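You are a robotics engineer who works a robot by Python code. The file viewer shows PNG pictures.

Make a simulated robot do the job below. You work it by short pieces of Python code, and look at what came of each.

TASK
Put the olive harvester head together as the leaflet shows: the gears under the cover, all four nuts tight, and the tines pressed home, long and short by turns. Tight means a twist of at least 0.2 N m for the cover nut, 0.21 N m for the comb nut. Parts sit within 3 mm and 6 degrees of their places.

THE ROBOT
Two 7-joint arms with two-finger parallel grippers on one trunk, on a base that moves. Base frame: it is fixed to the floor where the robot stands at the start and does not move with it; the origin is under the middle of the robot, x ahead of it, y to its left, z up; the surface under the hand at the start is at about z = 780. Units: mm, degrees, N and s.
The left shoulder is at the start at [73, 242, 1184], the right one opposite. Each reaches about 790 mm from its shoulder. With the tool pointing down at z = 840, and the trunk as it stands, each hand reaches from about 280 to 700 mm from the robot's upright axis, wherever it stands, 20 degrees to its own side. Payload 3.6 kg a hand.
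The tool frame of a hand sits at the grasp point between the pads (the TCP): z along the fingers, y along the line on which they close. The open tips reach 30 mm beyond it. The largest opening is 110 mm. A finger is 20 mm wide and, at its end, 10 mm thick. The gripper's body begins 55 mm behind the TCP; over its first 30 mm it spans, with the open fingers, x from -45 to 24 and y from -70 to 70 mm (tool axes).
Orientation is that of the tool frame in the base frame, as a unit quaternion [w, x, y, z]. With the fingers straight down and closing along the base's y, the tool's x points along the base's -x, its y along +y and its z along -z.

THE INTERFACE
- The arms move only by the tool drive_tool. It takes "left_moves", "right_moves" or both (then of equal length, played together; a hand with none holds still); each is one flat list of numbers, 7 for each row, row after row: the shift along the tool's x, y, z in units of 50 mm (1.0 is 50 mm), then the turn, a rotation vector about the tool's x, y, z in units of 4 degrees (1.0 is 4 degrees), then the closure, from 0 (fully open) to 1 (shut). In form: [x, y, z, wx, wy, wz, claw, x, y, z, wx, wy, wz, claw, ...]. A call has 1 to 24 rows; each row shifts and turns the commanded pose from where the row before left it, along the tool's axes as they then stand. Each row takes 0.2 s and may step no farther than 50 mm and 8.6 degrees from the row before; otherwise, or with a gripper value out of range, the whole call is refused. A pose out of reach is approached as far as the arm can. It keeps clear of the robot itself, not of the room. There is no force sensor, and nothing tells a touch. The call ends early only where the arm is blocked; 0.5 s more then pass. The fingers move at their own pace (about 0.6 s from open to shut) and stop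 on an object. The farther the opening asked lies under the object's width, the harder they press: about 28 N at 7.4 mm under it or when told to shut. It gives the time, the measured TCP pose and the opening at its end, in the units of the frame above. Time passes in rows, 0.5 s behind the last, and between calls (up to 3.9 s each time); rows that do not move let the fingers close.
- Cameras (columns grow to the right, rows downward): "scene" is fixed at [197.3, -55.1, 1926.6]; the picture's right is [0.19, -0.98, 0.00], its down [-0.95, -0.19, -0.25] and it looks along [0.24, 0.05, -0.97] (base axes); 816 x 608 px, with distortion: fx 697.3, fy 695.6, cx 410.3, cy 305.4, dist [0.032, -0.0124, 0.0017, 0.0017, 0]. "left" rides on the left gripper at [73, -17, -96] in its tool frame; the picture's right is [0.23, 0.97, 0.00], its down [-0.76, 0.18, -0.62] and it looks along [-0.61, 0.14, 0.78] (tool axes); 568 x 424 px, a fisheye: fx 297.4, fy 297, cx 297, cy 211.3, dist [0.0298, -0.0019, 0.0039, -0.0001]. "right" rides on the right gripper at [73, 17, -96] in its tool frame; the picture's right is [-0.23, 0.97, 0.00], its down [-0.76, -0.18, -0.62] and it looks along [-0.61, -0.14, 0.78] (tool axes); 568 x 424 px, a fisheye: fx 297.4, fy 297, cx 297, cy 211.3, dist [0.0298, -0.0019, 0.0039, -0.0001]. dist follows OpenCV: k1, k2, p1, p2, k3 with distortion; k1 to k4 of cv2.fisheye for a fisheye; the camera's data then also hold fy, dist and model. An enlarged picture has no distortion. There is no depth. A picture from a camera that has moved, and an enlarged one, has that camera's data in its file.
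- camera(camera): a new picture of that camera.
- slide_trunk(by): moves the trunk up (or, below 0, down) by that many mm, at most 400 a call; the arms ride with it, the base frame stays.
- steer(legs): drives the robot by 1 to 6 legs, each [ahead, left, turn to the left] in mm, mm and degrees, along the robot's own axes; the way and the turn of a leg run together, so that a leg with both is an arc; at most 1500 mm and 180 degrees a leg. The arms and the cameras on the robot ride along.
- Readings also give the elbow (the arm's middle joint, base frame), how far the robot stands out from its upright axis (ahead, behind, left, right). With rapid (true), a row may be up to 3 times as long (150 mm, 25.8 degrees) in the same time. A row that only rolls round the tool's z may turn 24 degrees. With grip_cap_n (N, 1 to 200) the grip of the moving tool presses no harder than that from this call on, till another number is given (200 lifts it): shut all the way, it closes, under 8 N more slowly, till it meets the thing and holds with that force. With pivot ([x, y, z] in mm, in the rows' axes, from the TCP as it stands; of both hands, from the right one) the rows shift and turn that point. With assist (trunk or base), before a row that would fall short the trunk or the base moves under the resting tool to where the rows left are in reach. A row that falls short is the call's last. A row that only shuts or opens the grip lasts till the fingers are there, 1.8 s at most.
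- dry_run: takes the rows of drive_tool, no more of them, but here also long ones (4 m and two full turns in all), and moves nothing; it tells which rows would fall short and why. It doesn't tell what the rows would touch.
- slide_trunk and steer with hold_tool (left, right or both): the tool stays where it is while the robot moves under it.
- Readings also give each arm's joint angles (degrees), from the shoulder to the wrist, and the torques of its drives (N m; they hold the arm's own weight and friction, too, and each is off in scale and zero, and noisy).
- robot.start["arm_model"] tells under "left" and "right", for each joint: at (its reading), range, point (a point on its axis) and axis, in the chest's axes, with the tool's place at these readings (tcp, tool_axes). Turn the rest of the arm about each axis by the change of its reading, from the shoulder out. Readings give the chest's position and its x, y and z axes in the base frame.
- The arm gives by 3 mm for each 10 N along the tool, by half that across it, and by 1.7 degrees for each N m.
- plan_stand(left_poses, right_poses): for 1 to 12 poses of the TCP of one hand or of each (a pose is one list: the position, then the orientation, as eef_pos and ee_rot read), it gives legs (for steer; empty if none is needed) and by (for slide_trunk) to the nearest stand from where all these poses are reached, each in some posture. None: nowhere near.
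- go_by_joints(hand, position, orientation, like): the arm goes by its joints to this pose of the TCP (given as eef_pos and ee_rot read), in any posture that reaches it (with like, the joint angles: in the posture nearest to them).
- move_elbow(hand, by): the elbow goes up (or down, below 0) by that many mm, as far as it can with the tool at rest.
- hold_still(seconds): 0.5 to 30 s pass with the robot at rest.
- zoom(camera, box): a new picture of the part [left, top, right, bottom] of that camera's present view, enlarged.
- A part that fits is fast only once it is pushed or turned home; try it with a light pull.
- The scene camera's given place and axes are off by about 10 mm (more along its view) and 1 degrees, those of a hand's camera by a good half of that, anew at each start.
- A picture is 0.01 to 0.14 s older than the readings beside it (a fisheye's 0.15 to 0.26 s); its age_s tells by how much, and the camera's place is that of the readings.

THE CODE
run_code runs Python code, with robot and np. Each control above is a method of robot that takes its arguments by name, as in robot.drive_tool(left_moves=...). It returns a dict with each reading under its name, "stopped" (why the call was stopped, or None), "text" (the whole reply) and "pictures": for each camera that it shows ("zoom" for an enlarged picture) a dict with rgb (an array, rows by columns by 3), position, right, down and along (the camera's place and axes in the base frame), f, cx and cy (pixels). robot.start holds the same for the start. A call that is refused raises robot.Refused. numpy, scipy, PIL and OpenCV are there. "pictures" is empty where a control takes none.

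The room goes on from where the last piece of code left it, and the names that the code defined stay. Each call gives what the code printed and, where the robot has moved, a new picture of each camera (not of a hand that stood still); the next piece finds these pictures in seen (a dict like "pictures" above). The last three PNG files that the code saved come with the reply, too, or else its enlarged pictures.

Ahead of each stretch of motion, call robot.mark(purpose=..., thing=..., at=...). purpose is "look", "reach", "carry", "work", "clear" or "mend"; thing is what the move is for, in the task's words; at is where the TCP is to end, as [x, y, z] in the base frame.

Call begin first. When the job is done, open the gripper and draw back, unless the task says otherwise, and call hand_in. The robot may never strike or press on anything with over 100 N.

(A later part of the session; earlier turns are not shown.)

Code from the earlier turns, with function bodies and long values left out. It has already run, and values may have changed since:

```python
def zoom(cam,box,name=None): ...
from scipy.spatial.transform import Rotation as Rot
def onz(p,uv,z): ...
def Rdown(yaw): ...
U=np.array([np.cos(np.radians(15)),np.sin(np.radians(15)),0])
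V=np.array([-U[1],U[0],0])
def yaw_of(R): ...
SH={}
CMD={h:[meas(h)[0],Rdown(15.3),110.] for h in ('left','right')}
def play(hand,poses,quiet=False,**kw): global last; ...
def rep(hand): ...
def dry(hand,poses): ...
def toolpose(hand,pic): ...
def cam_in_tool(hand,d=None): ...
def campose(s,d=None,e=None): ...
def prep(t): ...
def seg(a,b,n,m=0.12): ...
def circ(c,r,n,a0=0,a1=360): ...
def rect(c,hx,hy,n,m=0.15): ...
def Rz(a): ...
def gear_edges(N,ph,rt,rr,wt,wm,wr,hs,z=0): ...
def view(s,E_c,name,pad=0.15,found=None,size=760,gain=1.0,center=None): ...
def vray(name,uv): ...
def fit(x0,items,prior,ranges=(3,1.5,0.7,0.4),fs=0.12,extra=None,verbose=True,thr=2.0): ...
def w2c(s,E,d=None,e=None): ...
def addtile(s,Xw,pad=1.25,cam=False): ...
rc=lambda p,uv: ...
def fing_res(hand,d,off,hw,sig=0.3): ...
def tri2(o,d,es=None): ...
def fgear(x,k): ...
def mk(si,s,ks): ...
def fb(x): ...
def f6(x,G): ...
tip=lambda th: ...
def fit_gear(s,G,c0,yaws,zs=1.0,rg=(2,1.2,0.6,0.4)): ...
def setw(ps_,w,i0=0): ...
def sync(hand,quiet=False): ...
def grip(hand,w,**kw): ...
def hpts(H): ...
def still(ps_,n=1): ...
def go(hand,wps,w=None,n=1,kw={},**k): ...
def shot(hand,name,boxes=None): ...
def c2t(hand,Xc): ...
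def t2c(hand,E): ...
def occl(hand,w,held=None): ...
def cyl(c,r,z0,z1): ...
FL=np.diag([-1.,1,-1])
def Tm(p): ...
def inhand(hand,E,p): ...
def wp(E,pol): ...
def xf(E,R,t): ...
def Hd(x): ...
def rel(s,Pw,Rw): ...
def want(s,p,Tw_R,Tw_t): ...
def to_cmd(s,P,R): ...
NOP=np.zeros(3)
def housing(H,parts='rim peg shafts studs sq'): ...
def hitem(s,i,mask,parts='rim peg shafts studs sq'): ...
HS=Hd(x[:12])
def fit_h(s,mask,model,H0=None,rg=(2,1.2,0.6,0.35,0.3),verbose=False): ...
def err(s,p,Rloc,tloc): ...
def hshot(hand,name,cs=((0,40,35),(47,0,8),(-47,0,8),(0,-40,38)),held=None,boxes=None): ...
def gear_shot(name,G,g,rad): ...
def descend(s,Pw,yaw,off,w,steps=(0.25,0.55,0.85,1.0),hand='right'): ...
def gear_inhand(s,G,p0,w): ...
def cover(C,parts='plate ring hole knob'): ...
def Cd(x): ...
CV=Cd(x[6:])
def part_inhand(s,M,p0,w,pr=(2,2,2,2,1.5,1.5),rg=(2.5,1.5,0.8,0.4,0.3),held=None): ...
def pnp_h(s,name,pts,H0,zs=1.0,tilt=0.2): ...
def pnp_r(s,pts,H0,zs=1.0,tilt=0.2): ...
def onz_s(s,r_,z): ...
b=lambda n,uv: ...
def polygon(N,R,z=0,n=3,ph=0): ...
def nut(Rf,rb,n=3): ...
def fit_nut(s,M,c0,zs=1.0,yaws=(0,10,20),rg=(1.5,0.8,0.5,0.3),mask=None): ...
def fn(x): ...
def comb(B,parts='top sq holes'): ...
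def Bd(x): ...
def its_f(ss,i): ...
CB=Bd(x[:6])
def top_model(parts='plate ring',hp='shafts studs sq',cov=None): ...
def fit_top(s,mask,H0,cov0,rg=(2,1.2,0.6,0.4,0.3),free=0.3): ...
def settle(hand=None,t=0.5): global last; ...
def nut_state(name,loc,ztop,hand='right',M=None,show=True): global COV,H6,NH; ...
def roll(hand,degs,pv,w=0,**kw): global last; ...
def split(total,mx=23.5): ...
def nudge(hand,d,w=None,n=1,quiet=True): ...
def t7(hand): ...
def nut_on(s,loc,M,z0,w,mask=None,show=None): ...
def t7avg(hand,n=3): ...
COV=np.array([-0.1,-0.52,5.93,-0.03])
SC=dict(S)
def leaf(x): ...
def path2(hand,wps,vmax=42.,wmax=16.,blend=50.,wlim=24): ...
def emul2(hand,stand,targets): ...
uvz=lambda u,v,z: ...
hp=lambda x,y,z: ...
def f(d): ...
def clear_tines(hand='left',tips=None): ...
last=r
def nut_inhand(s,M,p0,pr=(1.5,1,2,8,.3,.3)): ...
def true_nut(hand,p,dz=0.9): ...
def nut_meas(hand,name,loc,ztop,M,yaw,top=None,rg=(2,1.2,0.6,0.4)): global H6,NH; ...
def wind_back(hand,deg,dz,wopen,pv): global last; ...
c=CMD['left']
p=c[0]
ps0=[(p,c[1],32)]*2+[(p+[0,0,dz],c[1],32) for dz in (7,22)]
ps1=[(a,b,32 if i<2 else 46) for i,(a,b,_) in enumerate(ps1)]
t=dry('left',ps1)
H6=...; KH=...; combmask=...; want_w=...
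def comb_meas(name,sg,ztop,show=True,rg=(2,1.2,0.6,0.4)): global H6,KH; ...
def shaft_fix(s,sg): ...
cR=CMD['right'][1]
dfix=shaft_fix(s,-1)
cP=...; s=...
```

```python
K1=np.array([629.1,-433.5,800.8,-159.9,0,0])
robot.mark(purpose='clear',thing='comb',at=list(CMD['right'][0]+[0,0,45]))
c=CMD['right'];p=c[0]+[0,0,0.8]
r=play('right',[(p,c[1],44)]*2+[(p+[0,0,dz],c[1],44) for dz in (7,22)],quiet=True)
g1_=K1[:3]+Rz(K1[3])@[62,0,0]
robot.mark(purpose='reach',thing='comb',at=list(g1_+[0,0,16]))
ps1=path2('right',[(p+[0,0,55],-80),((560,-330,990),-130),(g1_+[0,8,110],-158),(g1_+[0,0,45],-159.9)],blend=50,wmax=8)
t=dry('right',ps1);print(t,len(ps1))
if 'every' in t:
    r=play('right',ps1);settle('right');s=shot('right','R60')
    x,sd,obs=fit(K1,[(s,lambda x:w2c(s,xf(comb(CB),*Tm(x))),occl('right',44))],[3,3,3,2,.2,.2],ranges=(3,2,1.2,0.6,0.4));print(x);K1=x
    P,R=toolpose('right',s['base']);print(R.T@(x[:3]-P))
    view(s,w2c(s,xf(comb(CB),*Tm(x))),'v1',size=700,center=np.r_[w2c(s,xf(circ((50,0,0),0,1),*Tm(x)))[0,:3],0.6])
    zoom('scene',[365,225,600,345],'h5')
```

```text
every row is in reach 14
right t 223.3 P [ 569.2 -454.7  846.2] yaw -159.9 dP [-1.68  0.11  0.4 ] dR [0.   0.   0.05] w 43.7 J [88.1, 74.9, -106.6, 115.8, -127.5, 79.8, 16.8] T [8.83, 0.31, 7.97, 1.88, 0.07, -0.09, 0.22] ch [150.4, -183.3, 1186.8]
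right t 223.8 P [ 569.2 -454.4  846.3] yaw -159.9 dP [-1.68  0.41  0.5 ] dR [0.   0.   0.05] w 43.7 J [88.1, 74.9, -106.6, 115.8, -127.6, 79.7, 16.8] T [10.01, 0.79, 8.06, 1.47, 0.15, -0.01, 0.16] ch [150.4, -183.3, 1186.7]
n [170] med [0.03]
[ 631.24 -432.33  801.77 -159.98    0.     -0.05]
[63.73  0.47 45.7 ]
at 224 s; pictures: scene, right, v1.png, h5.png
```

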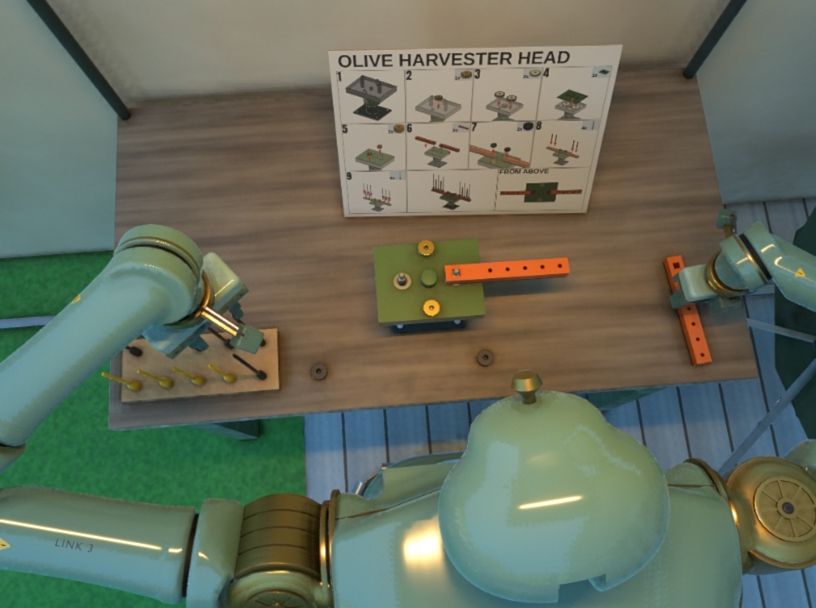

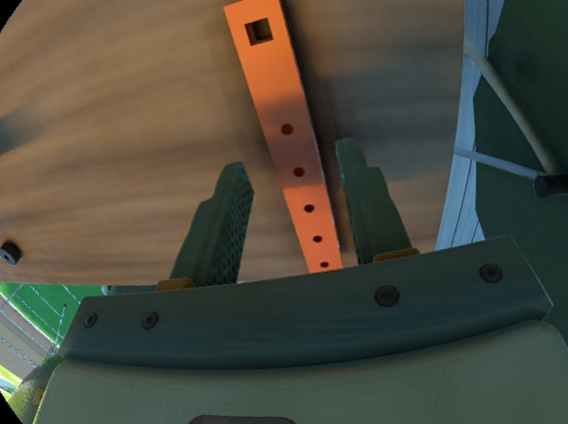

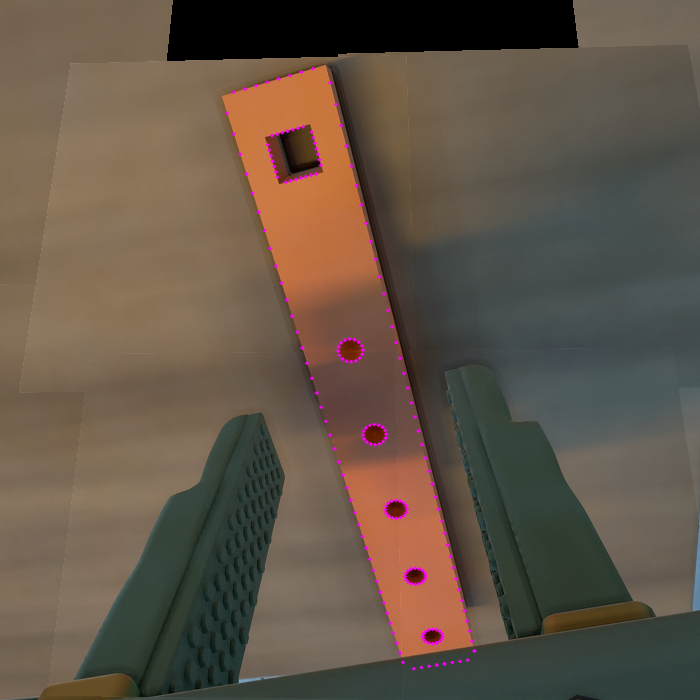

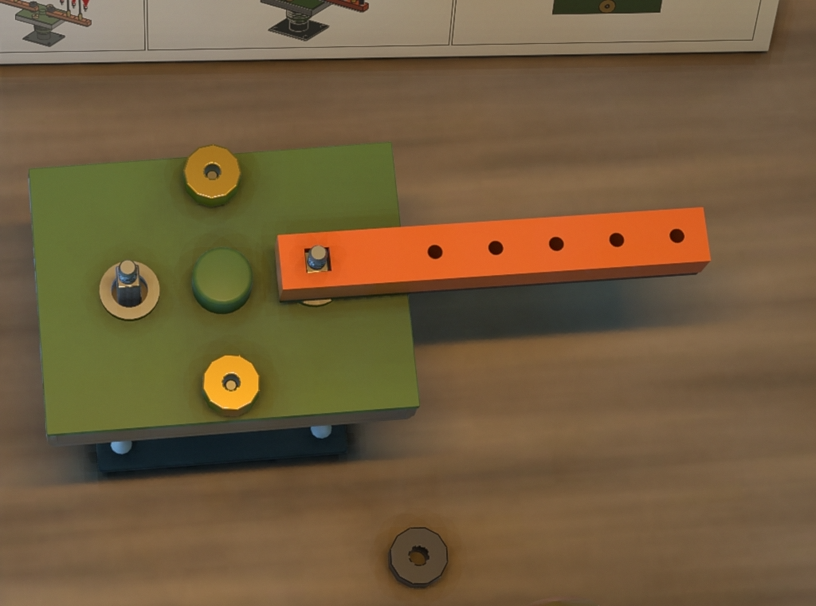

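```python
CB['L']=166
r=play('right',descend(s,K1[:3],K1[3],(62,0,16),44,steps=(0.2,0.45,0.7,0.9,1.0)))
r=grip('right',0);s=shot('right','R61');KH=part_inhand(s,comb(CB),[62,0,16,0,0,0],24,pr=(3,2,3,2,0.3,2),rg=(3,1.5,0.8,0.4,0.3))
if 22<last['right_grip_width']<25:
    H6=np.array([499,-32.8,906,14.5,0,0]);Rh,th=Tm(H6)
    P,Rr=want_w(KH,Rh@Rz(90),hp(0,40,43.4+22+6));print(P,yaw_of(Rr));p=CMD['right'][0]
    robot.mark(purpose='carry',thing='comb',at=list(P-[0,0,40]))
    r=go('right',[(p+[-1,4,70],-165,None),((555,-330,1005),-205,None),(P+[10,-45,16],-253,None),(P,Rr,None)],n=0,vmax=42,blend=55);settle('right')
    s=hshot('right','R62');KH=part_inhand(s,comb(CB),KH,24,pr=(2,2,2,2,0.3,2))
    s,cP,cR=comb_meas('R62',1,43.4+22,rg=(4,3,2,1.2,0.6,0.4))
    view(s,np.vstack([w2c(s,xf(top_model(),*Tm(H6))),inhand('right',comb(CB,'sq'),KH)]),'v2',size=700,center=np.r_[t2c('right',circ((45,0,30),0,1))[0,:3],0.55])
```

```text
right t 225.1 P [ 570.  -455.7  817.1] yaw -159.9 dP [-2.59 -1.21  1.05] dR [0.09 0.07 0.19] w 43.7 J [83.9, 72.4, -107.2, 112.4, -128.2, 74.8, 18.9] T [10.3, 1.35, 7.62, 1.56, 0.11, -0.08, 0.17] ch [150.5, -183.3, 1186.7]
right t 225.7 P [ 570.3 -453.1  816.9] yaw -160.3 dP [-2.29  1.39  0.85] dR [ 0.07  0.19 -0.26] w 23.2 J [83.9, 72.4, -107.1, 112.2, -128.1, 74.9, 19.0] T [9.4, 0.68, 7.33, 1.87, 0.16, 0.01, 0.09] ch [150.2, -183.3, 1186.8]
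n [122] med [0.03]
in hand [62.32 -0.54 15.8   0.11  0.03  0.2 ] [0.05 0.06 0.24 0.05 0.28 0.16]
[472.98  66.1  993.41] 104.38771332707135
right t 230.1 P [473.1  66.4 993.8] yaw 104.2 dP [0.12 0.3  0.39] dR [-0.08  0.33 -0.17] w 23.2 J [97.1, -16.2, -86.5, 67.1, -130.2, 113.5, 136.9] T [15.63, -2.32, 8.24, 0.38, 0.21, -0.09, 0.1] ch [152.5, -182.3, 1180.6]
right t 230.6 P [473.4  66.8 993.9] yaw 104.3 dP [0.42 0.7  0.49] dR [-0.22  0.14 -0.1 ] w 23.2 J [97.2, -16.3, -86.6, 66.9, -130.1, 113.5, 136.7] T [16.01, -0.74, 8.53, 0.9, 0.15, -0.03, 0.11] ch [152.4, -182.2, 1180.6]
n [121] med [0.02]
in hand [62.47 -0.26 15.77 -0.03  0.07  0.19] [0.04 0.06 0.24 0.05 0.28 0.16]
n [121] med [0.02]
in hand [62.47 -0.27 15.78 -0.03  0.04  0.18] [0.04 0.06 0.24 0.05 0.28 0.16]
cover [497.94 -35.   905.95  14.48  -0.03   0.08] [0.11 0.1  0.27] 33
to go [-0.01  0.11 -5.96] turn [ 0.13 -0.15  0.18]
at 231 s; pictures: scene, right, v1.png, v2.png
```

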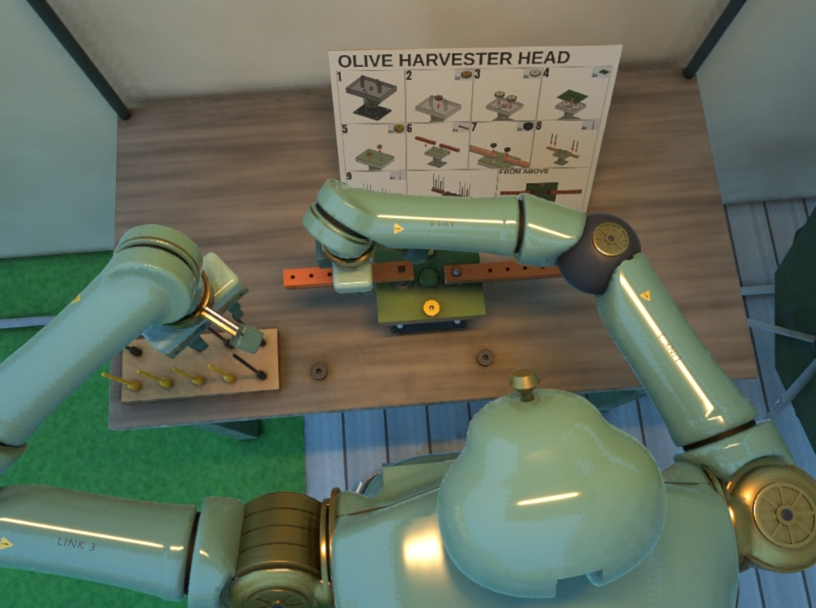

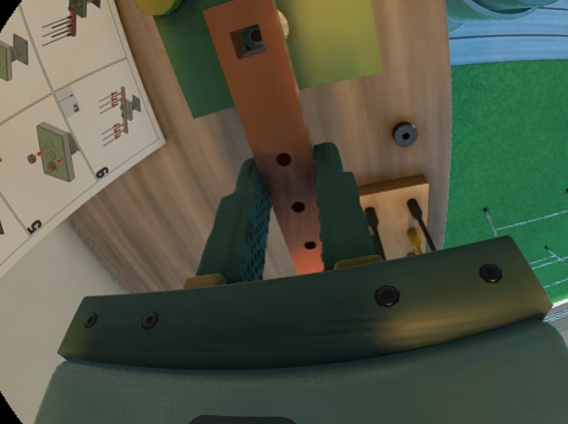

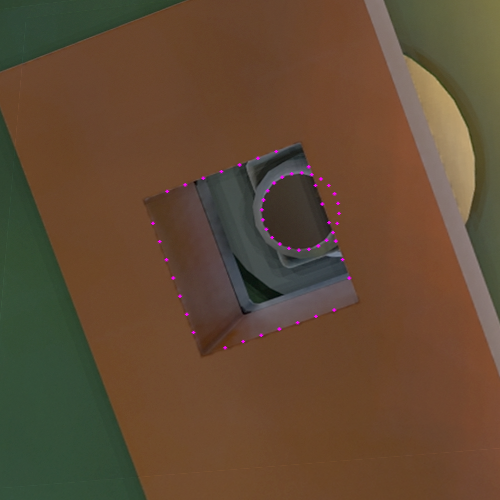

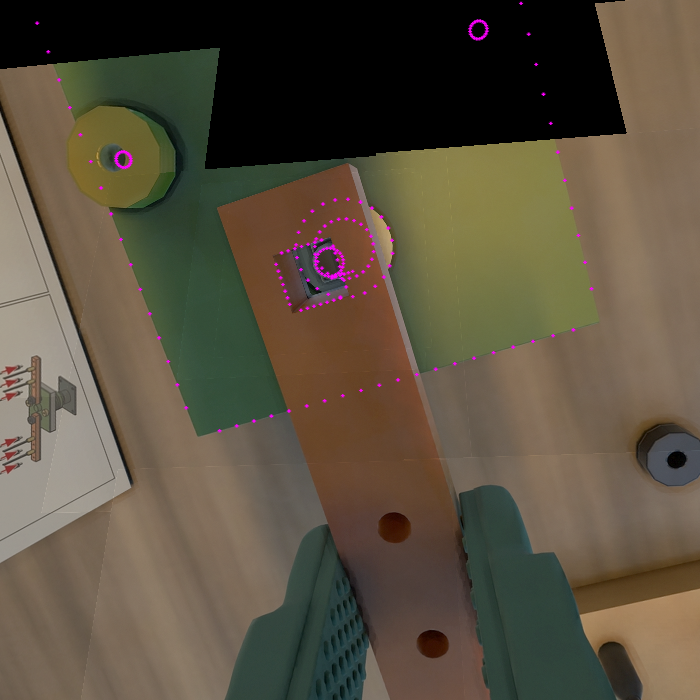

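```python
r=play('right',[(cP+[0,0,dz],cR,0) for dz in (2.5,-1.5,-6,-10,-12)]);settle()
s,cP,cR=comb_meas('R63',1,29.7+22);cP=cP+shaft_fix(s,1);cR=CMD['right'][1];d=cP-CMD['right'][0]
if np.hypot(*d[:2])<2 and -3.5<d[2]<0.3:
    r=play('right',[(cP+[0,0,dz],cR,0) for dz in (0.8,0,-1.5,-3.2)]);settle()
    s,cP,cR2=comb_meas('R64',1,29.7+22);cP=cP+shaft_fix(s,1)
    if cP[2]-CMD['right'][0][2]>1.8:
        r=play('right',[(cP+[0,0,-dz],cR,0) for dz in (6,11,16,19,21)]);settle('right')
        s,cP,cR2=comb_meas('R65',1,10.2+22)
```

```text
right t 231.8 P [472.5  66.6 975. ] yaw 104.3 dP [-0.47  0.39 -0.46] dR [-0.12 -0.16 -0.27] w 23.2 J [95.2, -16.3, -87.7, 67.1, -131.2, 111.8, 137.8] T [15.04, -1.79, 8.46, 1.0, 0.11, -0.01, 0.18] ch [152.4, -182.0, 1180.6]
n [121] med [0.02]
in hand [62.48 -0.27 15.81 -0.03  0.05  0.17] [0.04 0.06 0.24 0.05 0.28 0.16]
cover [498.17 -33.84 905.82  14.49  -0.02   0.16] [0.11 0.09 0.24] 33
to go [-0.13  0.31 -2.3 ] turn [-0.09  0.36  0.13]
shaft tip off by [ 0.06 -0.11 -0.  ] 32
right t 233.4 P [472.8  67.8 972.2] yaw 104.2 dP [-0.1   1.39  2.24] dR [-0.14 -0.   -0.34] w 23.2 J [94.6, -16.4, -88.0, 66.8, -131.4, 111.3, 137.9] T [15.27, -1.97, 8.05, 0.73, -0.05, -0.18, 0.13] ch [152.2, -182.2, 1180.6]
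n [121] med [0.02]
in hand [62.47 -0.24 15.79 -0.05  0.04  0.18] [0.04 0.06 0.24 0.05 0.28 0.16]
cover [498.02 -34.42 905.85  14.5   -0.03   0.22] [0.11 0.09 0.23] 33
to go [-0.36 -0.09  3.02] turn [-0.02  0.33  0.27]
shaft tip off by [ 0.04 -0.07 -0.  ] 32
right t 235.1 P [471.3  67.8 954. ] yaw 104.4 dP [-1.28  1.56  2.01] dR [ 0.02  0.02 -0.18] w 23.2 J [92.7, -16.2, -88.9, 66.9, -132.1, 109.7, 138.5] T [13.24, -1.81, 6.33, 0.59, 0.27, 0.17, 0.16] ch [152.0, -182.2, 1180.7]
right t 235.6 P [471.2  67.9 953.8] yaw 104.4 dP [-1.38  1.66  1.81] dR [-0.31 -0.02 -0.18] w 23.2 J [92.7, -16.4, -88.9, 66.6, -132.1, 109.7, 138.4] T [13.86, -2.01, 6.97, 0.74, 0.18, -0.1, 0.12] ch [152.0, -182.3, 1180.6]
n [120] med [0.02]
in hand [62.47 -0.25 15.82 -0.05  0.04  0.16] [0.05 0.06 0.24 0.05 0.28 0.16]
cover [498.64 -34.32 905.39  14.52  -0.02   0.25] [0.13 0.09 0.22] 32
to go [ 0.09  0.37 -0.14] turn [0.01 0.34 0.05]
at 236 s; pictures: scene, right, v1.png
```

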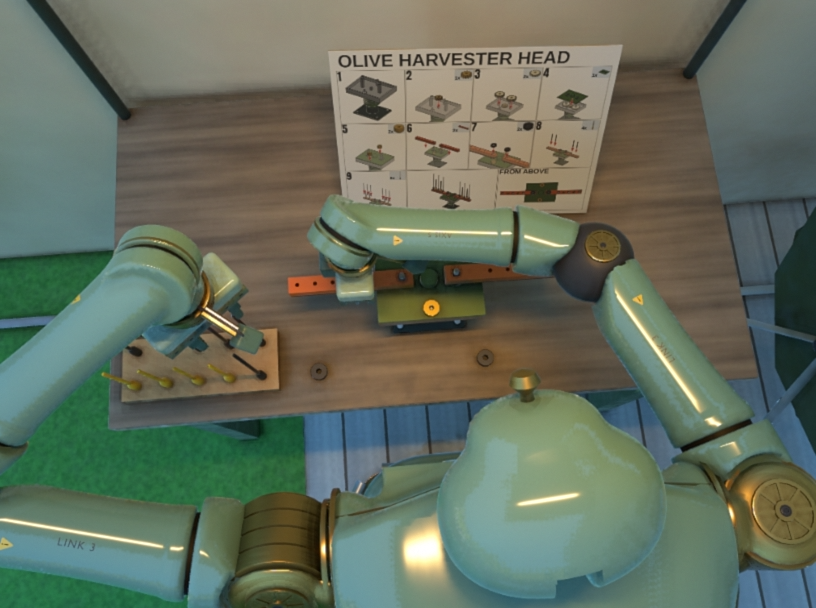

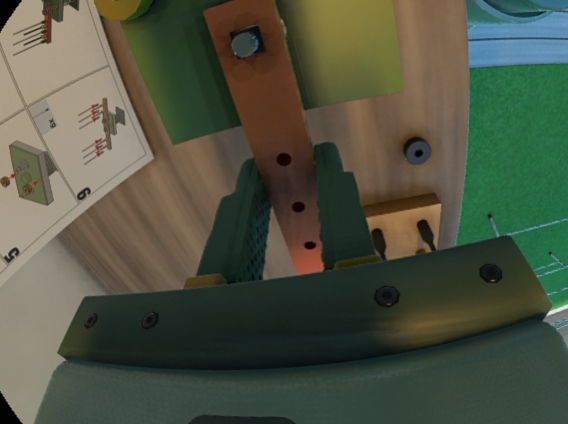

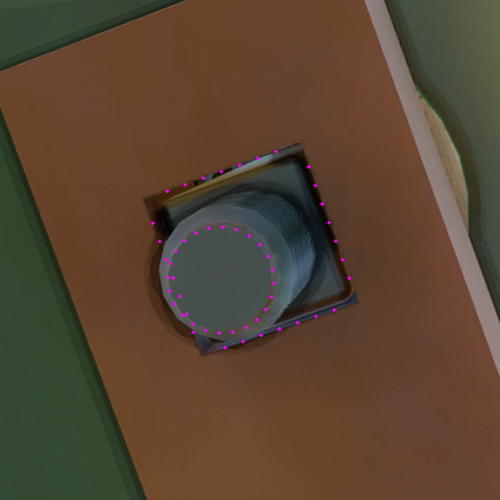

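```python
zoom('scene',[120,215,290,375],'b1');zoom('scene',[280,180,420,320],'b2')
s=SH['R65'];KLp=onz_s(s,rc(s['base'],(418,153)),794);print('black L',KLp,KLp@U,KLp@V,onz(SC,(318.5,370.5),794))
KRp=onz(SC,(484.5,357),794);print('black R',KRp,KRp@U,KRp@V,onz_s(SH['R31'],rc(SH['R31']['base'],(160.5,10)),794),hp(-60,-80,0)@U,hp(-60,-80,0)@V)
addtile(s,circ(KLp,16,6));view(s,w2c(s,circ(KLp,14,12)),'v1',pad=0.8,size=500,gain=1.3)
```

```text
black L [350.54 118.16 794.  ] 369.1803321774374 23.40329913615037 [350.51 122.8  794.  ]
black R [ 419.77 -140.6   794.  ] 369.08041499782667 -244.45612500948496 [ 419.03 -141.88  794.  ] 412.81188441516224 -240.30643232367055
at 236 s; pictures: b1.png, b2.png, v1.png
```

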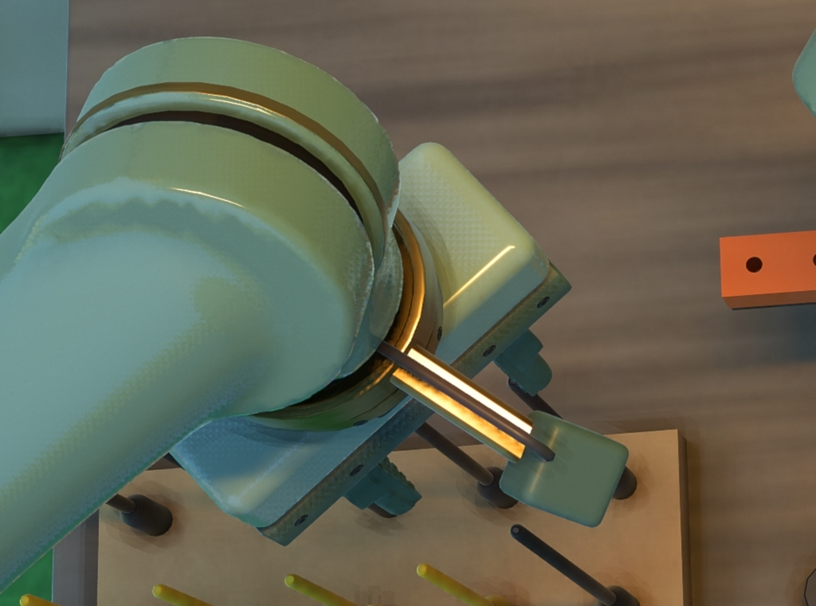

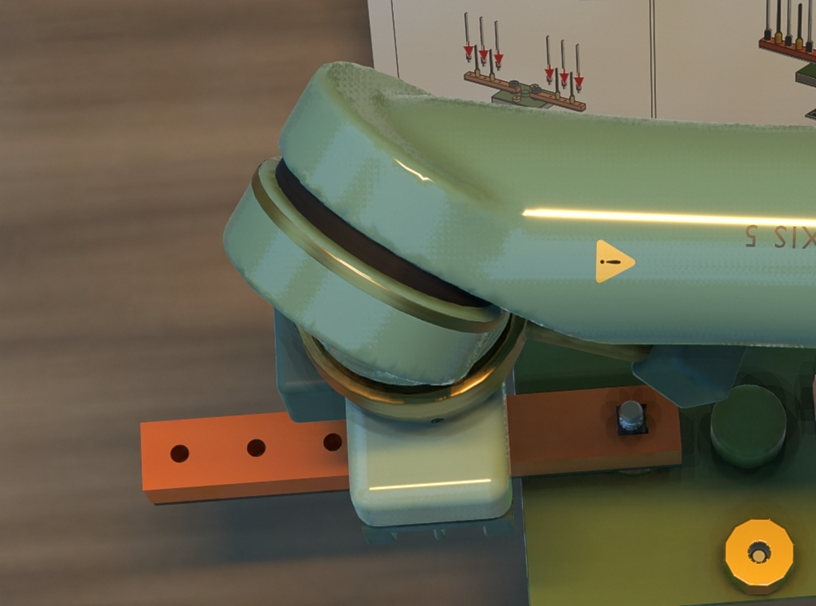

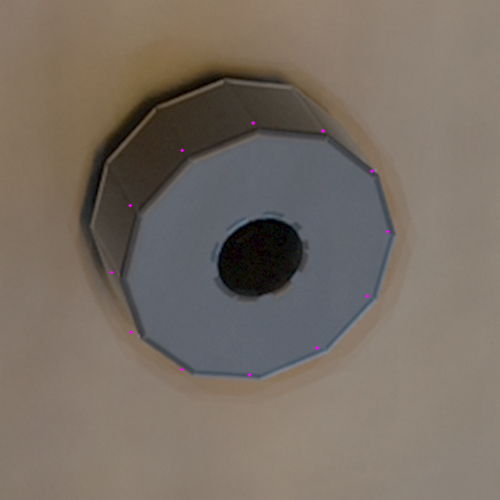

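```python
KRp=np.array([419.4,-141.5,794.]);KLp=np.array([350.3,120.5,794.])
robot.mark(purpose='clear',thing='comb',at=list(CMD['right'][0]+[0,0,45]))
c=CMD['right'];p=c[0]+[0,0,1.2]
r=play('right',[(p,c[1],40)]*2+[(p+[0,0,dz],c[1],40) for dz in (7,22)],quiet=True)
robot.mark(purpose='reach',thing='comb nut',at=list(KRp-22*U+[0,0,20]))
hov=KRp-27*U+[0,0,48]
ps1=path2('right',[(p+[0,0,58],-250),(uvz(400,-190,1010),-150),(uvz(338,-245,960),-82),(hov-3*U+[0,0,50],-75.4),(hov,-75.4)],blend=45,wmax=17,vmax=36)
ps1=[(a,b,40 if i<2 else 80) for i,(a,b,_) in enumerate(ps1)];t=dry('right',ps1);print(t,len(ps1))
if 'every' in t:
    r=play('right',ps1,rapid=True);settle('right');s=shot('right','R66');addtile(s,circ(KRp,16,6))
    view(s,w2c(s,circ(KRp,14,12)),'v1',pad=0.5,size=600,gain=1.3)
    view(s,w2c(s,np.vstack([seg(hp(-60,-80,6),hp(-60,0,6),10,0),seg(hp(-60,-80,-18),hp(-60,0,-18),10,0),circ(KRp,14,12)])),'v2',pad=0.2,size=600)
```

```text
every row is in reach 16
right t 240.8 P [ 393.7 -147.9  842. ] yaw -75.3 dP [0.38 0.59 0.  ] dR [-0.18  0.14  0.1 ] w 80.3 J [96.8, 11.3, -118.4, 122.7, -130.6, 79.5, 3.4] T [12.23, -1.65, 7.32, 1.41, 0.09, -0.02, 0.19] ch [152.3, -182.3, 1180.6]
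right t 241.3 P [ 393.7 -147.9  842. ] yaw -75.3 dP [0.38 0.59 0.  ] dR [-0.18  0.14  0.1 ] w 80.3 J [96.8, 11.3, -118.4, 122.7, -130.6, 79.5, 3.5] T [12.8, -1.14, 7.6, 1.9, 0.19, -0.01, 0.14] ch [152.3, -182.3, 1180.6]
at 241 s; pictures: scene, right, v1.png, v2.png
```

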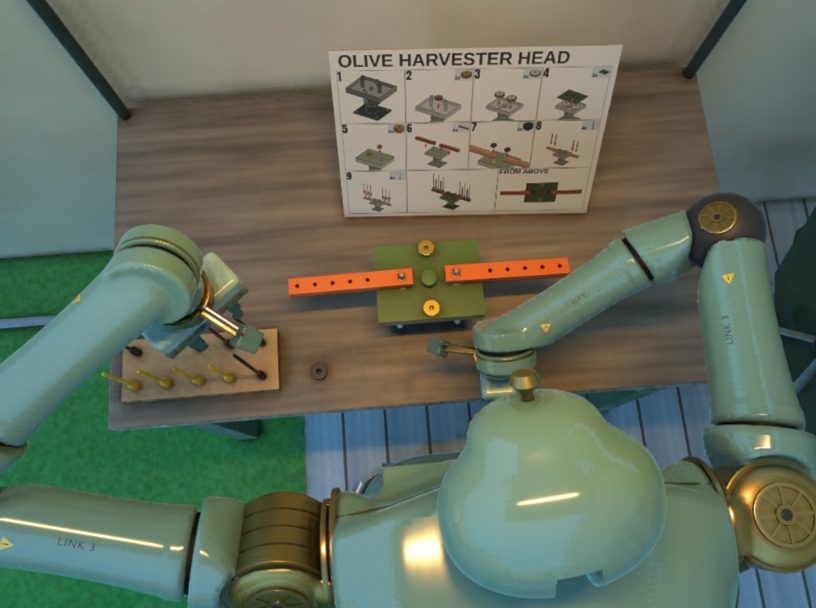

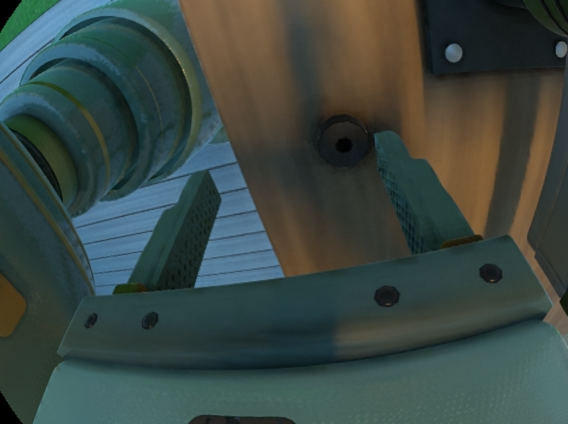

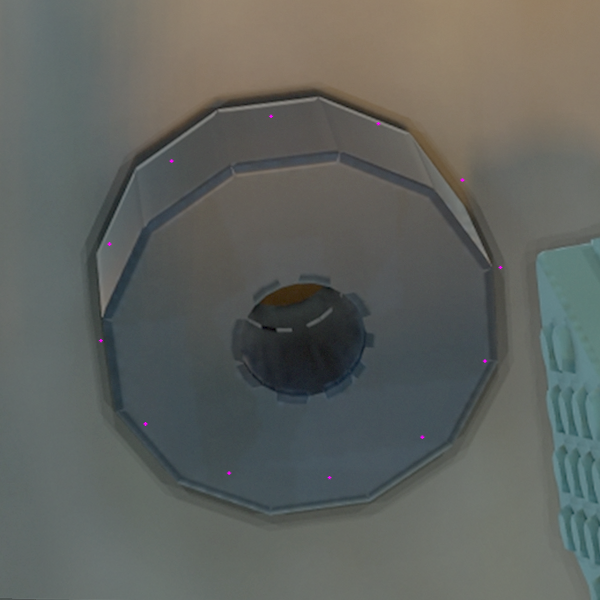

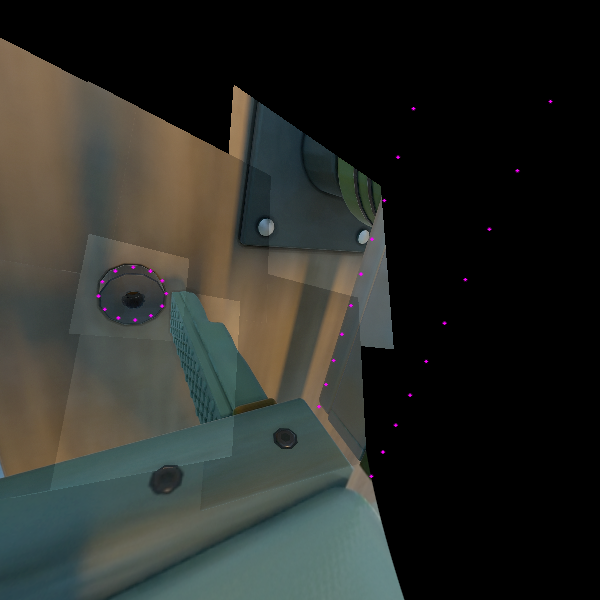

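```python
s=SH['R66'];r66=vray('v1',(303,339))
s32=SH['R32'];s32['H']=s32['H']
X,res_=tri2([(s,r66),b('R32',(159.5,9.5)),b('R31',(160.5,10)),b('R28',(183,8)),b('R7',(204,158)),b('R0',(296,75))],None);print(X,np.abs(res_).max()*1000)
for z in (792,794,796):
    c0=onz_s(s,r66,z);Pc=np.array([onz_s(s,vray('v1',uv),z-0.3) for uv in [(272,514),(369,499),(454,444),(497,362),(179,483),(117,411),(232,177),(340,164)]]);print(z,c0,np.linalg.norm((Pc-c0)[:,:2],axis=1),np.degrees(np.arctan2((Pc-c0)[:,1],(Pc-c0)[:,0]))%30)
c0=onz_s(s,r66,793.5);top=onz_s(s,vray('v1',(339,152)),793.1);R_,t_=campose(s);d=R_@vray('v1',(318,96));nrm=np.r_[(top-t_)[:2],0];print(top,t_+d*((top-t_)@nrm)/(d@nrm))
# table height from the base plate is unknown; the table from the last comb pick:
print(K1[2]-22.3)
```

```text
[ 419.15 -143.46  792.25] 8.749418512955607
792 [ 420.21 -145.16  792.  ] [14.43 14.34 14.47 14.3  14.35 14.16 13.3  13.25] [27.76 26.67 26.73 25.44 28.02 27.66 27.95 25.5 ]
794 [ 419.86 -144.21  794.  ] [14.23 14.14 14.27 14.1  14.16 13.97 13.12 13.07] [27.76 26.67 26.73 25.43 28.03 27.66 27.95 25.49]
796 [ 419.51 -143.25  796.  ] [14.03 13.95 14.07 13.91 13.96 13.77 12.93 12.88] [27.76 26.67 26.72 25.43 28.03 27.67 27.96 25.49]
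[ 420.82 -130.55  793.1 ] [ 420.77 -130.58  782.08]
779.4672832095175
at 241 s; pictures: none, as the robot has not moved
```

```python
def hray(n,uv):
    ss=SH[n];R_,t_=campose(ss);Rh_,th_=Tm(ss['H']);return Rh_.T@(t_-th_),Rh_.T@R_@rc(ss['base'],uv)
def tri3(L):
    A=np.zeros((3,3));b_=np.zeros(3)
    for t_,d in L: M=np.eye(3)-np.outer(d,d);A+=M;b_+=M@t_
    X=np.linalg.solve(A,b_);return X,np.array([np.linalg.norm(np.cross(X-t_,d)) for t_,d in L])
XL,rr=tri3([hray('R65',(419,153)),hray('R62',(405,136)),hray('R43',(535,78)),hray('R48',(146,228)),hray('L11',(125,179))]);print(XL,rr)
def black(Rf,rb,H=11.0): return wp(np.vstack([polygon(12,Rf,-0.25,3),circ((0,0,0),rb,18)]),NOP)
names=['R65','R62','R43','R48','L11','R37']
its=[(SH[n],(lambda n:lambda x:w2c(SH[n],xf(xf(black(x[4],x[5]),Rz(x[3]),x[:3]),*Tm(SH[n]['H']))))(n)) for n in names]
best=None
for y in (0,10,20):
    x,sd,obs=fit(np.r_[XL,y,13.6,4.4],its,[3,3,3,15,0.7,0.4],ranges=(2,1.2,0.8));print(x,sd)
XLh=x.copy()
view(SH['R65'],its[0][1](x),'v1',pad=0.5,size=450,gain=1.3);view(SH['R43'],its[2][1](x),'v2',pad=0.5,size=450,gain=1.3)
```

```text
[-106.58  187.68 -116.51] [0.68 0.91 0.25 1.36 0.35]
n [54, 54, 51, 54, 54, 48] med [0.2  0.13 0.14 0.14 0.17 0.14]
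[-106.06  186.43 -113.75  -10.41   13.5     4.2 ] [0.14 0.21 0.29 2.26 0.08 0.08]
n [54, 54, 51, 54, 54, 50] med [0.18 0.11 0.14 0.15 0.17 0.16]
[-106.05  186.41 -113.73   16.3    13.38    4.18] [0.14 0.21 0.29 2.25 0.06 0.08]
n [54, 54, 52, 54, 54, 50] med [0.2  0.11 0.13 0.14 0.17 0.15]
[-106.04  186.4  -113.7    16.9    13.37    4.18] [0.14 0.21 0.29 2.26 0.06 0.08]
at 241 s; pictures: v1.png, v2.png
```

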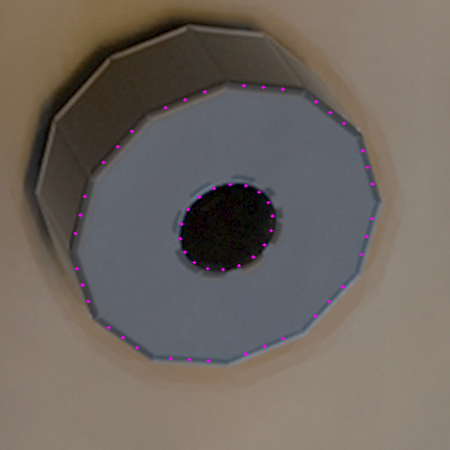

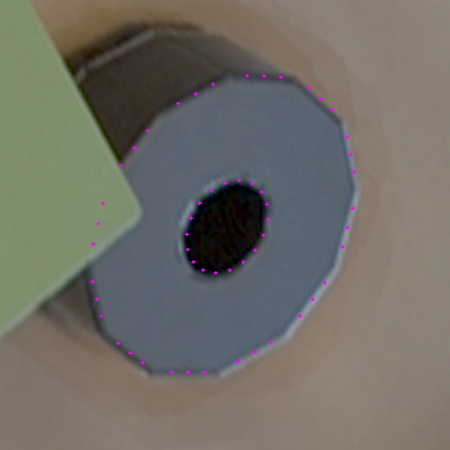

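```python
s=SH['R66'];c0=onz_s(s,r66,795.3);P,R=toolpose('right',s['base']);print(R.T@(c0-P))
KN=black(13.45,4.3)
r=play('right',descend(s,c0,-75.4,(0.3,22,20.3),80,steps=(0.15,0.35,0.6,0.85,1.0,1.0)))
if abs(last['right_eef_pos'][2]-CMD['right'][0][2])<3.5:
    r=grip('right',0);settle()
    s=shot('right','R67',[[200,80,380,260]]);addtile(s,t2c('right',circ((0,0,20.5),17,8)),cam=True)
    NH=nut_inhand(s,KN,[0.3,0,20.5],pr=(3,1,2,8,.5,.5));view(s,inhand('right',KN,NH),'v1',pad=0.6,size=600,gain=1.5)
```

```text
[-2.43 27.04 47.4 ]
right t 242.7 P [ 397.7 -149.7  816.9] yaw -75.8 dP [-1.09  0.18  2.1 ] dR [ 0.28  0.11 -0.21] w 80.3 J [93.9, 11.6, -120.8, 120.0, -133.8, 77.2, 3.9] T [12.56, -2.06, 6.95, 1.99, 0.07, -0.14, 0.17] ch [152.3, -182.3, 1180.6]
right t 243.4 P [ 397.8 -149.6  816.2] yaw -75.8 dP [-0.99  0.28  1.4 ] dR [ 0.19  0.18 -0.21] w 24.1 J [93.8, 11.5, -120.8, 119.9, -133.9, 77.2, 3.9] T [13.1, -2.29, 7.26, 1.97, 0.12, -0.01, 0.16] ch [152.3, -182.3, 1180.6]
nut in hand [-1.65  0.25 19.93  7.5  -0.13 -0.25] score 30/42
at 244 s; pictures: scene, right, v1.png
```

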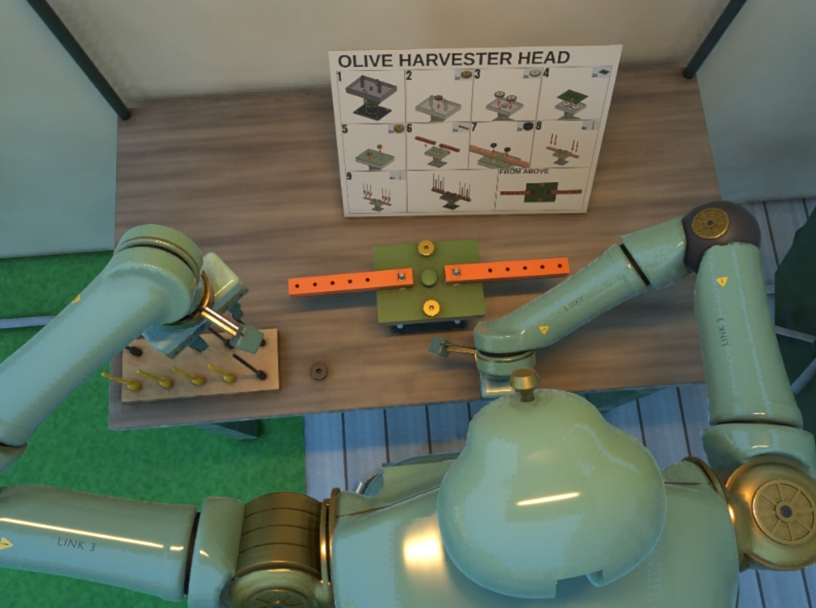

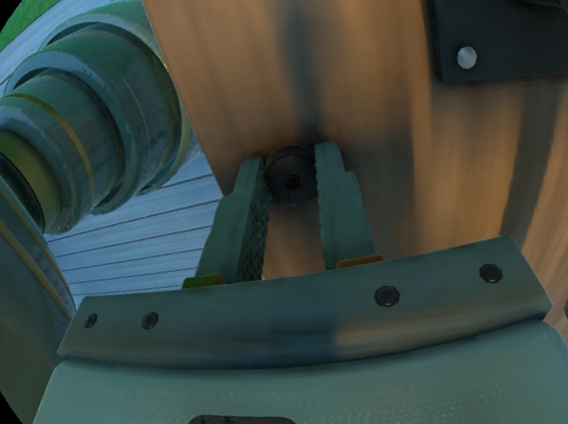

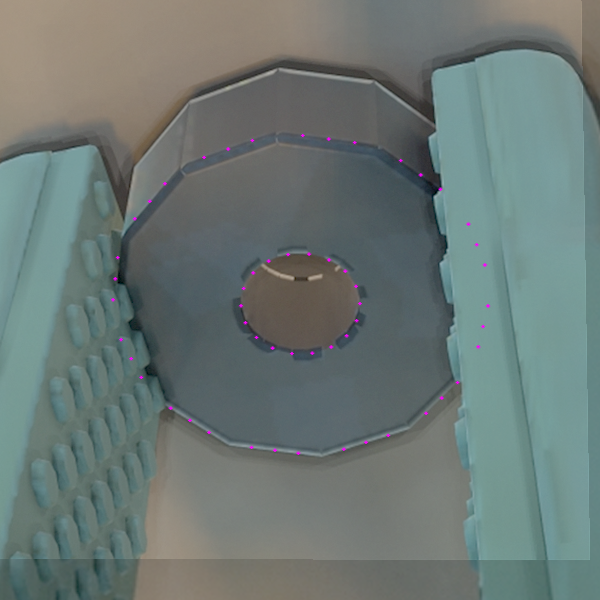

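```python
H6=np.array([499,-32.8,906,14.5,0,0]);Rh,th=Tm(H6);p=CMD['right'][0]
YW=62.;tg=hp(0,-40,43.4+5+36)-Rdown(YW).apply([NH[0],NH[1],0])
robot.mark(purpose='carry',thing='comb nut',at=list(tg-[0,0,12]))
ps1=path2('right',[(p-4*U+[0,0,40],-75.4),(p-4*U+[0,0,120],-68),(uvz(385,-232,1015),-25),(tg+[-6,-3,25],50),(tg,YW)],blend=35,wmax=15,vmax=34)
t=dry('right',ps1);print(t,len(ps1))
if 'every' in t:
    r=play('right',ps1,rapid=True);settle('right')
    def true_nut(hand,p,dz=0.0):
        tc=cam_in_tool(hand)[1];d=p[:3]-tc;return np.r_[p[:3]+d/d[2]*dz,0,0,0]
    KK={1:np.array([0,40,32.2,90,0,0.]),-1:np.array([0,-40,32.1,-90,0,0.])}
    def boxes_occl(s,H):
        """things on the head that hide edges (housing frame)"""
        Rh_,th_=Tm(H);R_,t_=campose(s);cam=Rh_.T@(t_-th_)
        def m(E):
            Xh=(E[:,:3]@R_.T+t_-th_)@Rh_;a=np.linspace(0.3,0.985,120)[None,:,None];P=cam+(Xh[:,None,:]-cam)*a
            x,y,z=np.abs(P[...,0]),np.abs(P[...,1]),P[...,2]
            hit=(x<12.7)&(y>23.3)&(y<207)&(z>9)&(z<31.2);hit|=(np.hypot(x-47.2,y)<13.2)&(z>5)&(z<22.5);hit|=(np.hypot(x,y)<13.5)&(z>5)&(z<22)
            return ~hit.any(1)
        return m
    def fit_head(s,mask,H0,cov0=None,rg=(2,1.2,0.6,0.4),shafts=(1,-1)):
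        bm=boxes_occl(s,H0);mk_=lambda E:mask(E)&bm(E)
        Mc=xf(cover(CV,'plate'),Rz(COV[3]),COV[:3])
        x,sd,_=fit(H0,[(s,lambda x:w2c(s,xf(Mc,*Tm(x))),mk_)],[2,2,2,1,.2,.2],ranges=rg,verbose=False)
        Ms=np.vstack([Mc]+[wp(circ((0,40*g_,43.4),3.04,24),NOP) for g_ in shafts]+[xf(nut(12.07,3.3,2)[:24],Rz(0),np.array([47.2*g_,0,21.7]))[:0] for g_ in (1,-1)])
        x,sd,obs=fit(x,[(s,lambda x:w2c(s,xf(Ms,*Tm(x))),mk_)],[2,2,2,1,.2,.2],ranges=(0.7,0.4,0.3),verbose=False)
        I,M,N,D,Zc=obs[0];X=w2c(s,xf(Ms,*Tm(x)))[I,:3];rr=np.abs(((X[:,:2]/X[:,2:]-M)*N).sum(1)*Zc*Zc/D)
        print('head',x,'sd',sd[:3],'inl',(rr<0.12).sum(),'/',len(rr));s['H']=x;s['obs']=obs[0];s['M']=Ms;return x,COV
    maskN=occl('right',24,cyl((NH[0],0),15,19,37))
    s,cP,cR=nut_meas('right','R68',(0,-40),43.4+16,KN,YW,top=fit_head,rg=(4,3,2,1.2,0.6,0.4))
    view(s,w2c(s,xf(np.vstack([s['M']]+[xf(comb(CB),*Tm(KK[g_])) for g_ in (1,-1)]),*Tm(H6))),'v1',size=900,center=np.r_[t2c('right',circ((5,0,45),0,1))[0,:3],0.75])
```

```text
every row is in reach 14
right t 247.1 P [509.  -74.2 992. ] yaw 61.8 dP [ 0.54 -1.1   1.6 ] dR [-0.29 -0.18 -0.25] w 24.1 J [118.9, 7.8, -111.3, 99.3, -96.0, 82.6, -165.8] T [14.82, 0.63, 8.03, -1.31, 0.17, 0.04, 0.19] ch [152.4, -182.4, 1180.6]
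right t 247.6 P [508.7 -74.3 992.1] yaw 61.7 dP [ 0.24 -1.2   1.7 ] dR [-0.29 -0.18 -0.31] w 24.1 J [118.9, 7.8, -111.3, 99.3, -96.0, 82.6, -165.6] T [15.9, 1.0, 8.48, -1.42, 0.16, 0.02, 0.17] ch [152.4, -182.3, 1180.6]
nut in hand [-1.85  0.21 20.28  7.88  0.01 -0.02] score 35/42
head [498.12 -32.94 906.01  14.7   -0.13   0.11] sd [0.07 0.09 0.15] inl 39 / 57
to go [ 0.32  2.18 -6.22] turn [-0.04  0.16  0.17]
at 248 s; pictures: scene, right, v1.png
```

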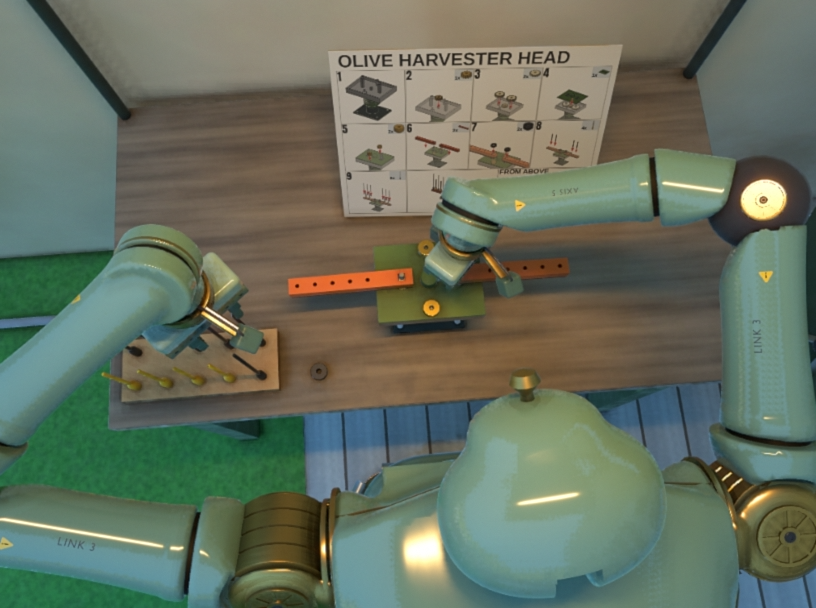

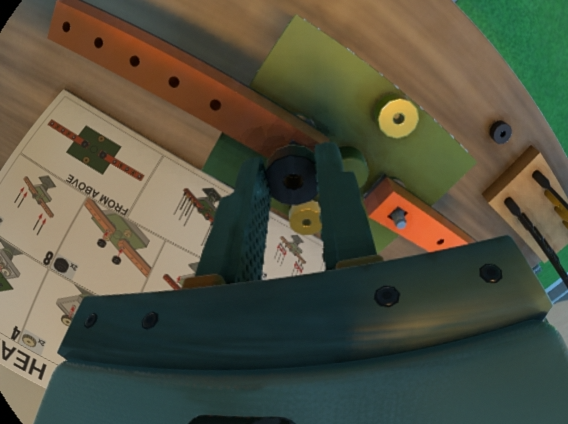

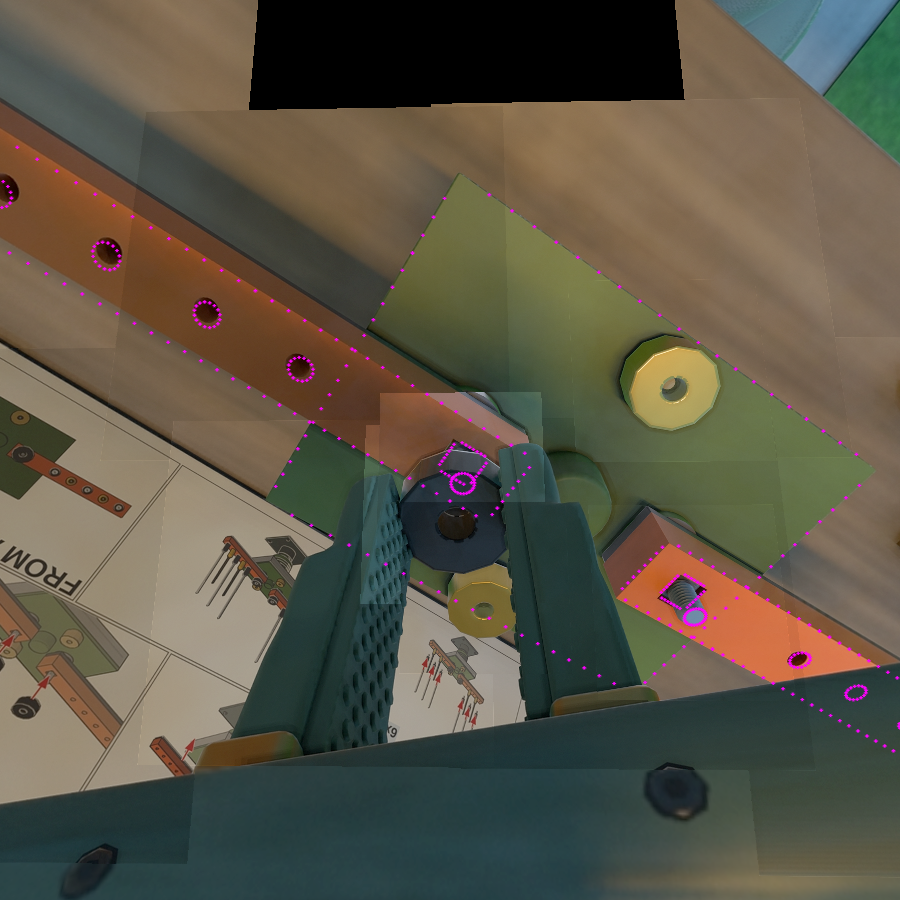

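```python
r=play('right',[(cP+[0,0,dz],cR,0) for dz in (3,0.8)]);settle()
s,cP,cR2=nut_meas('right','R69',(0,-40),43.4+16,KN,YW,top=fit_head)
d=cP-CMD['right'][0]
if np.hypot(*d[:2])<2.5:
    r=play('right',[(cP+[0,0,dz],cR,0) for dz in (0.3,-1.5,-3.5,-6,-8.5)]);settle('right')
    s,cP,cR2=nut_meas('right','R70',(0,-40),43.4+10,KN,YW,top=fit_head)
    x=nut_on(s,(0,-40),KN,53,24,show='v2')
```

```text
right t 248.3 P [507.5 -71.  987.1] yaw 62.1 dP [-1.28 -0.08  2.12] dR [-0.12 -0.12 -0.06] w 24.1 J [118.2, 7.3, -111.6, 98.7, -96.3, 82.2, -166.0] T [14.26, -0.01, 7.71, -1.63, 0.16, -0.02, 0.11] ch [152.3, -182.5, 1180.6]
nut in hand [-1.82  0.19 20.22  6.91 -0.01 -0.04] score 33/42
head [500.33 -32.55 905.3   14.41  -0.16   0.09] sd [0.07 0.08 0.12] inl 52 / 66
to go [ 0.16 -0.18 -1.29] turn [ 0.01  0.25 -0.3 ]
right t 250.0 P [507.3 -70.7 986.9] yaw 62.3 dP [-1.64  0.4  11.71] dR [-0.1  -0.38  0.09] w 24.1 J [118.1, 7.1, -111.7, 98.4, -96.4, 82.2, -165.9] T [6.51, -2.21, 2.57, 0.2, -0.01, -0.66, 0.17] ch [150.8, -183.8, 1180.9]
right t 250.5 P [507.2 -70.6 986.9] yaw 62.2 dP [-1.74  0.5  11.71] dR [-0.1  -0.38 -0.01] w 24.1 J [118.2, 7.1, -111.7, 98.4, -96.4, 82.2, -165.9] T [7.49, -1.5, 2.34, 0.13, 0.05, -0.63, 0.17] ch [150.8, -183.7, 1180.7]
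nut in hand [-1.92  0.16 20.35  7.5  -0.02 -0.03] score 34/42
head [499.73 -32.42 905.78  14.3   -0.16   0.05] sd [0.15 0.08 0.18] inl 24 / 31
to go [ 2.24 -0.06 -6.97] turn [-0.04  0.38 -0.32]
R70 score 5/9 z 55.13 yaw mod 30 0.7 in hand 12.7
at 251 s; pictures: scene, right, v2.png
```

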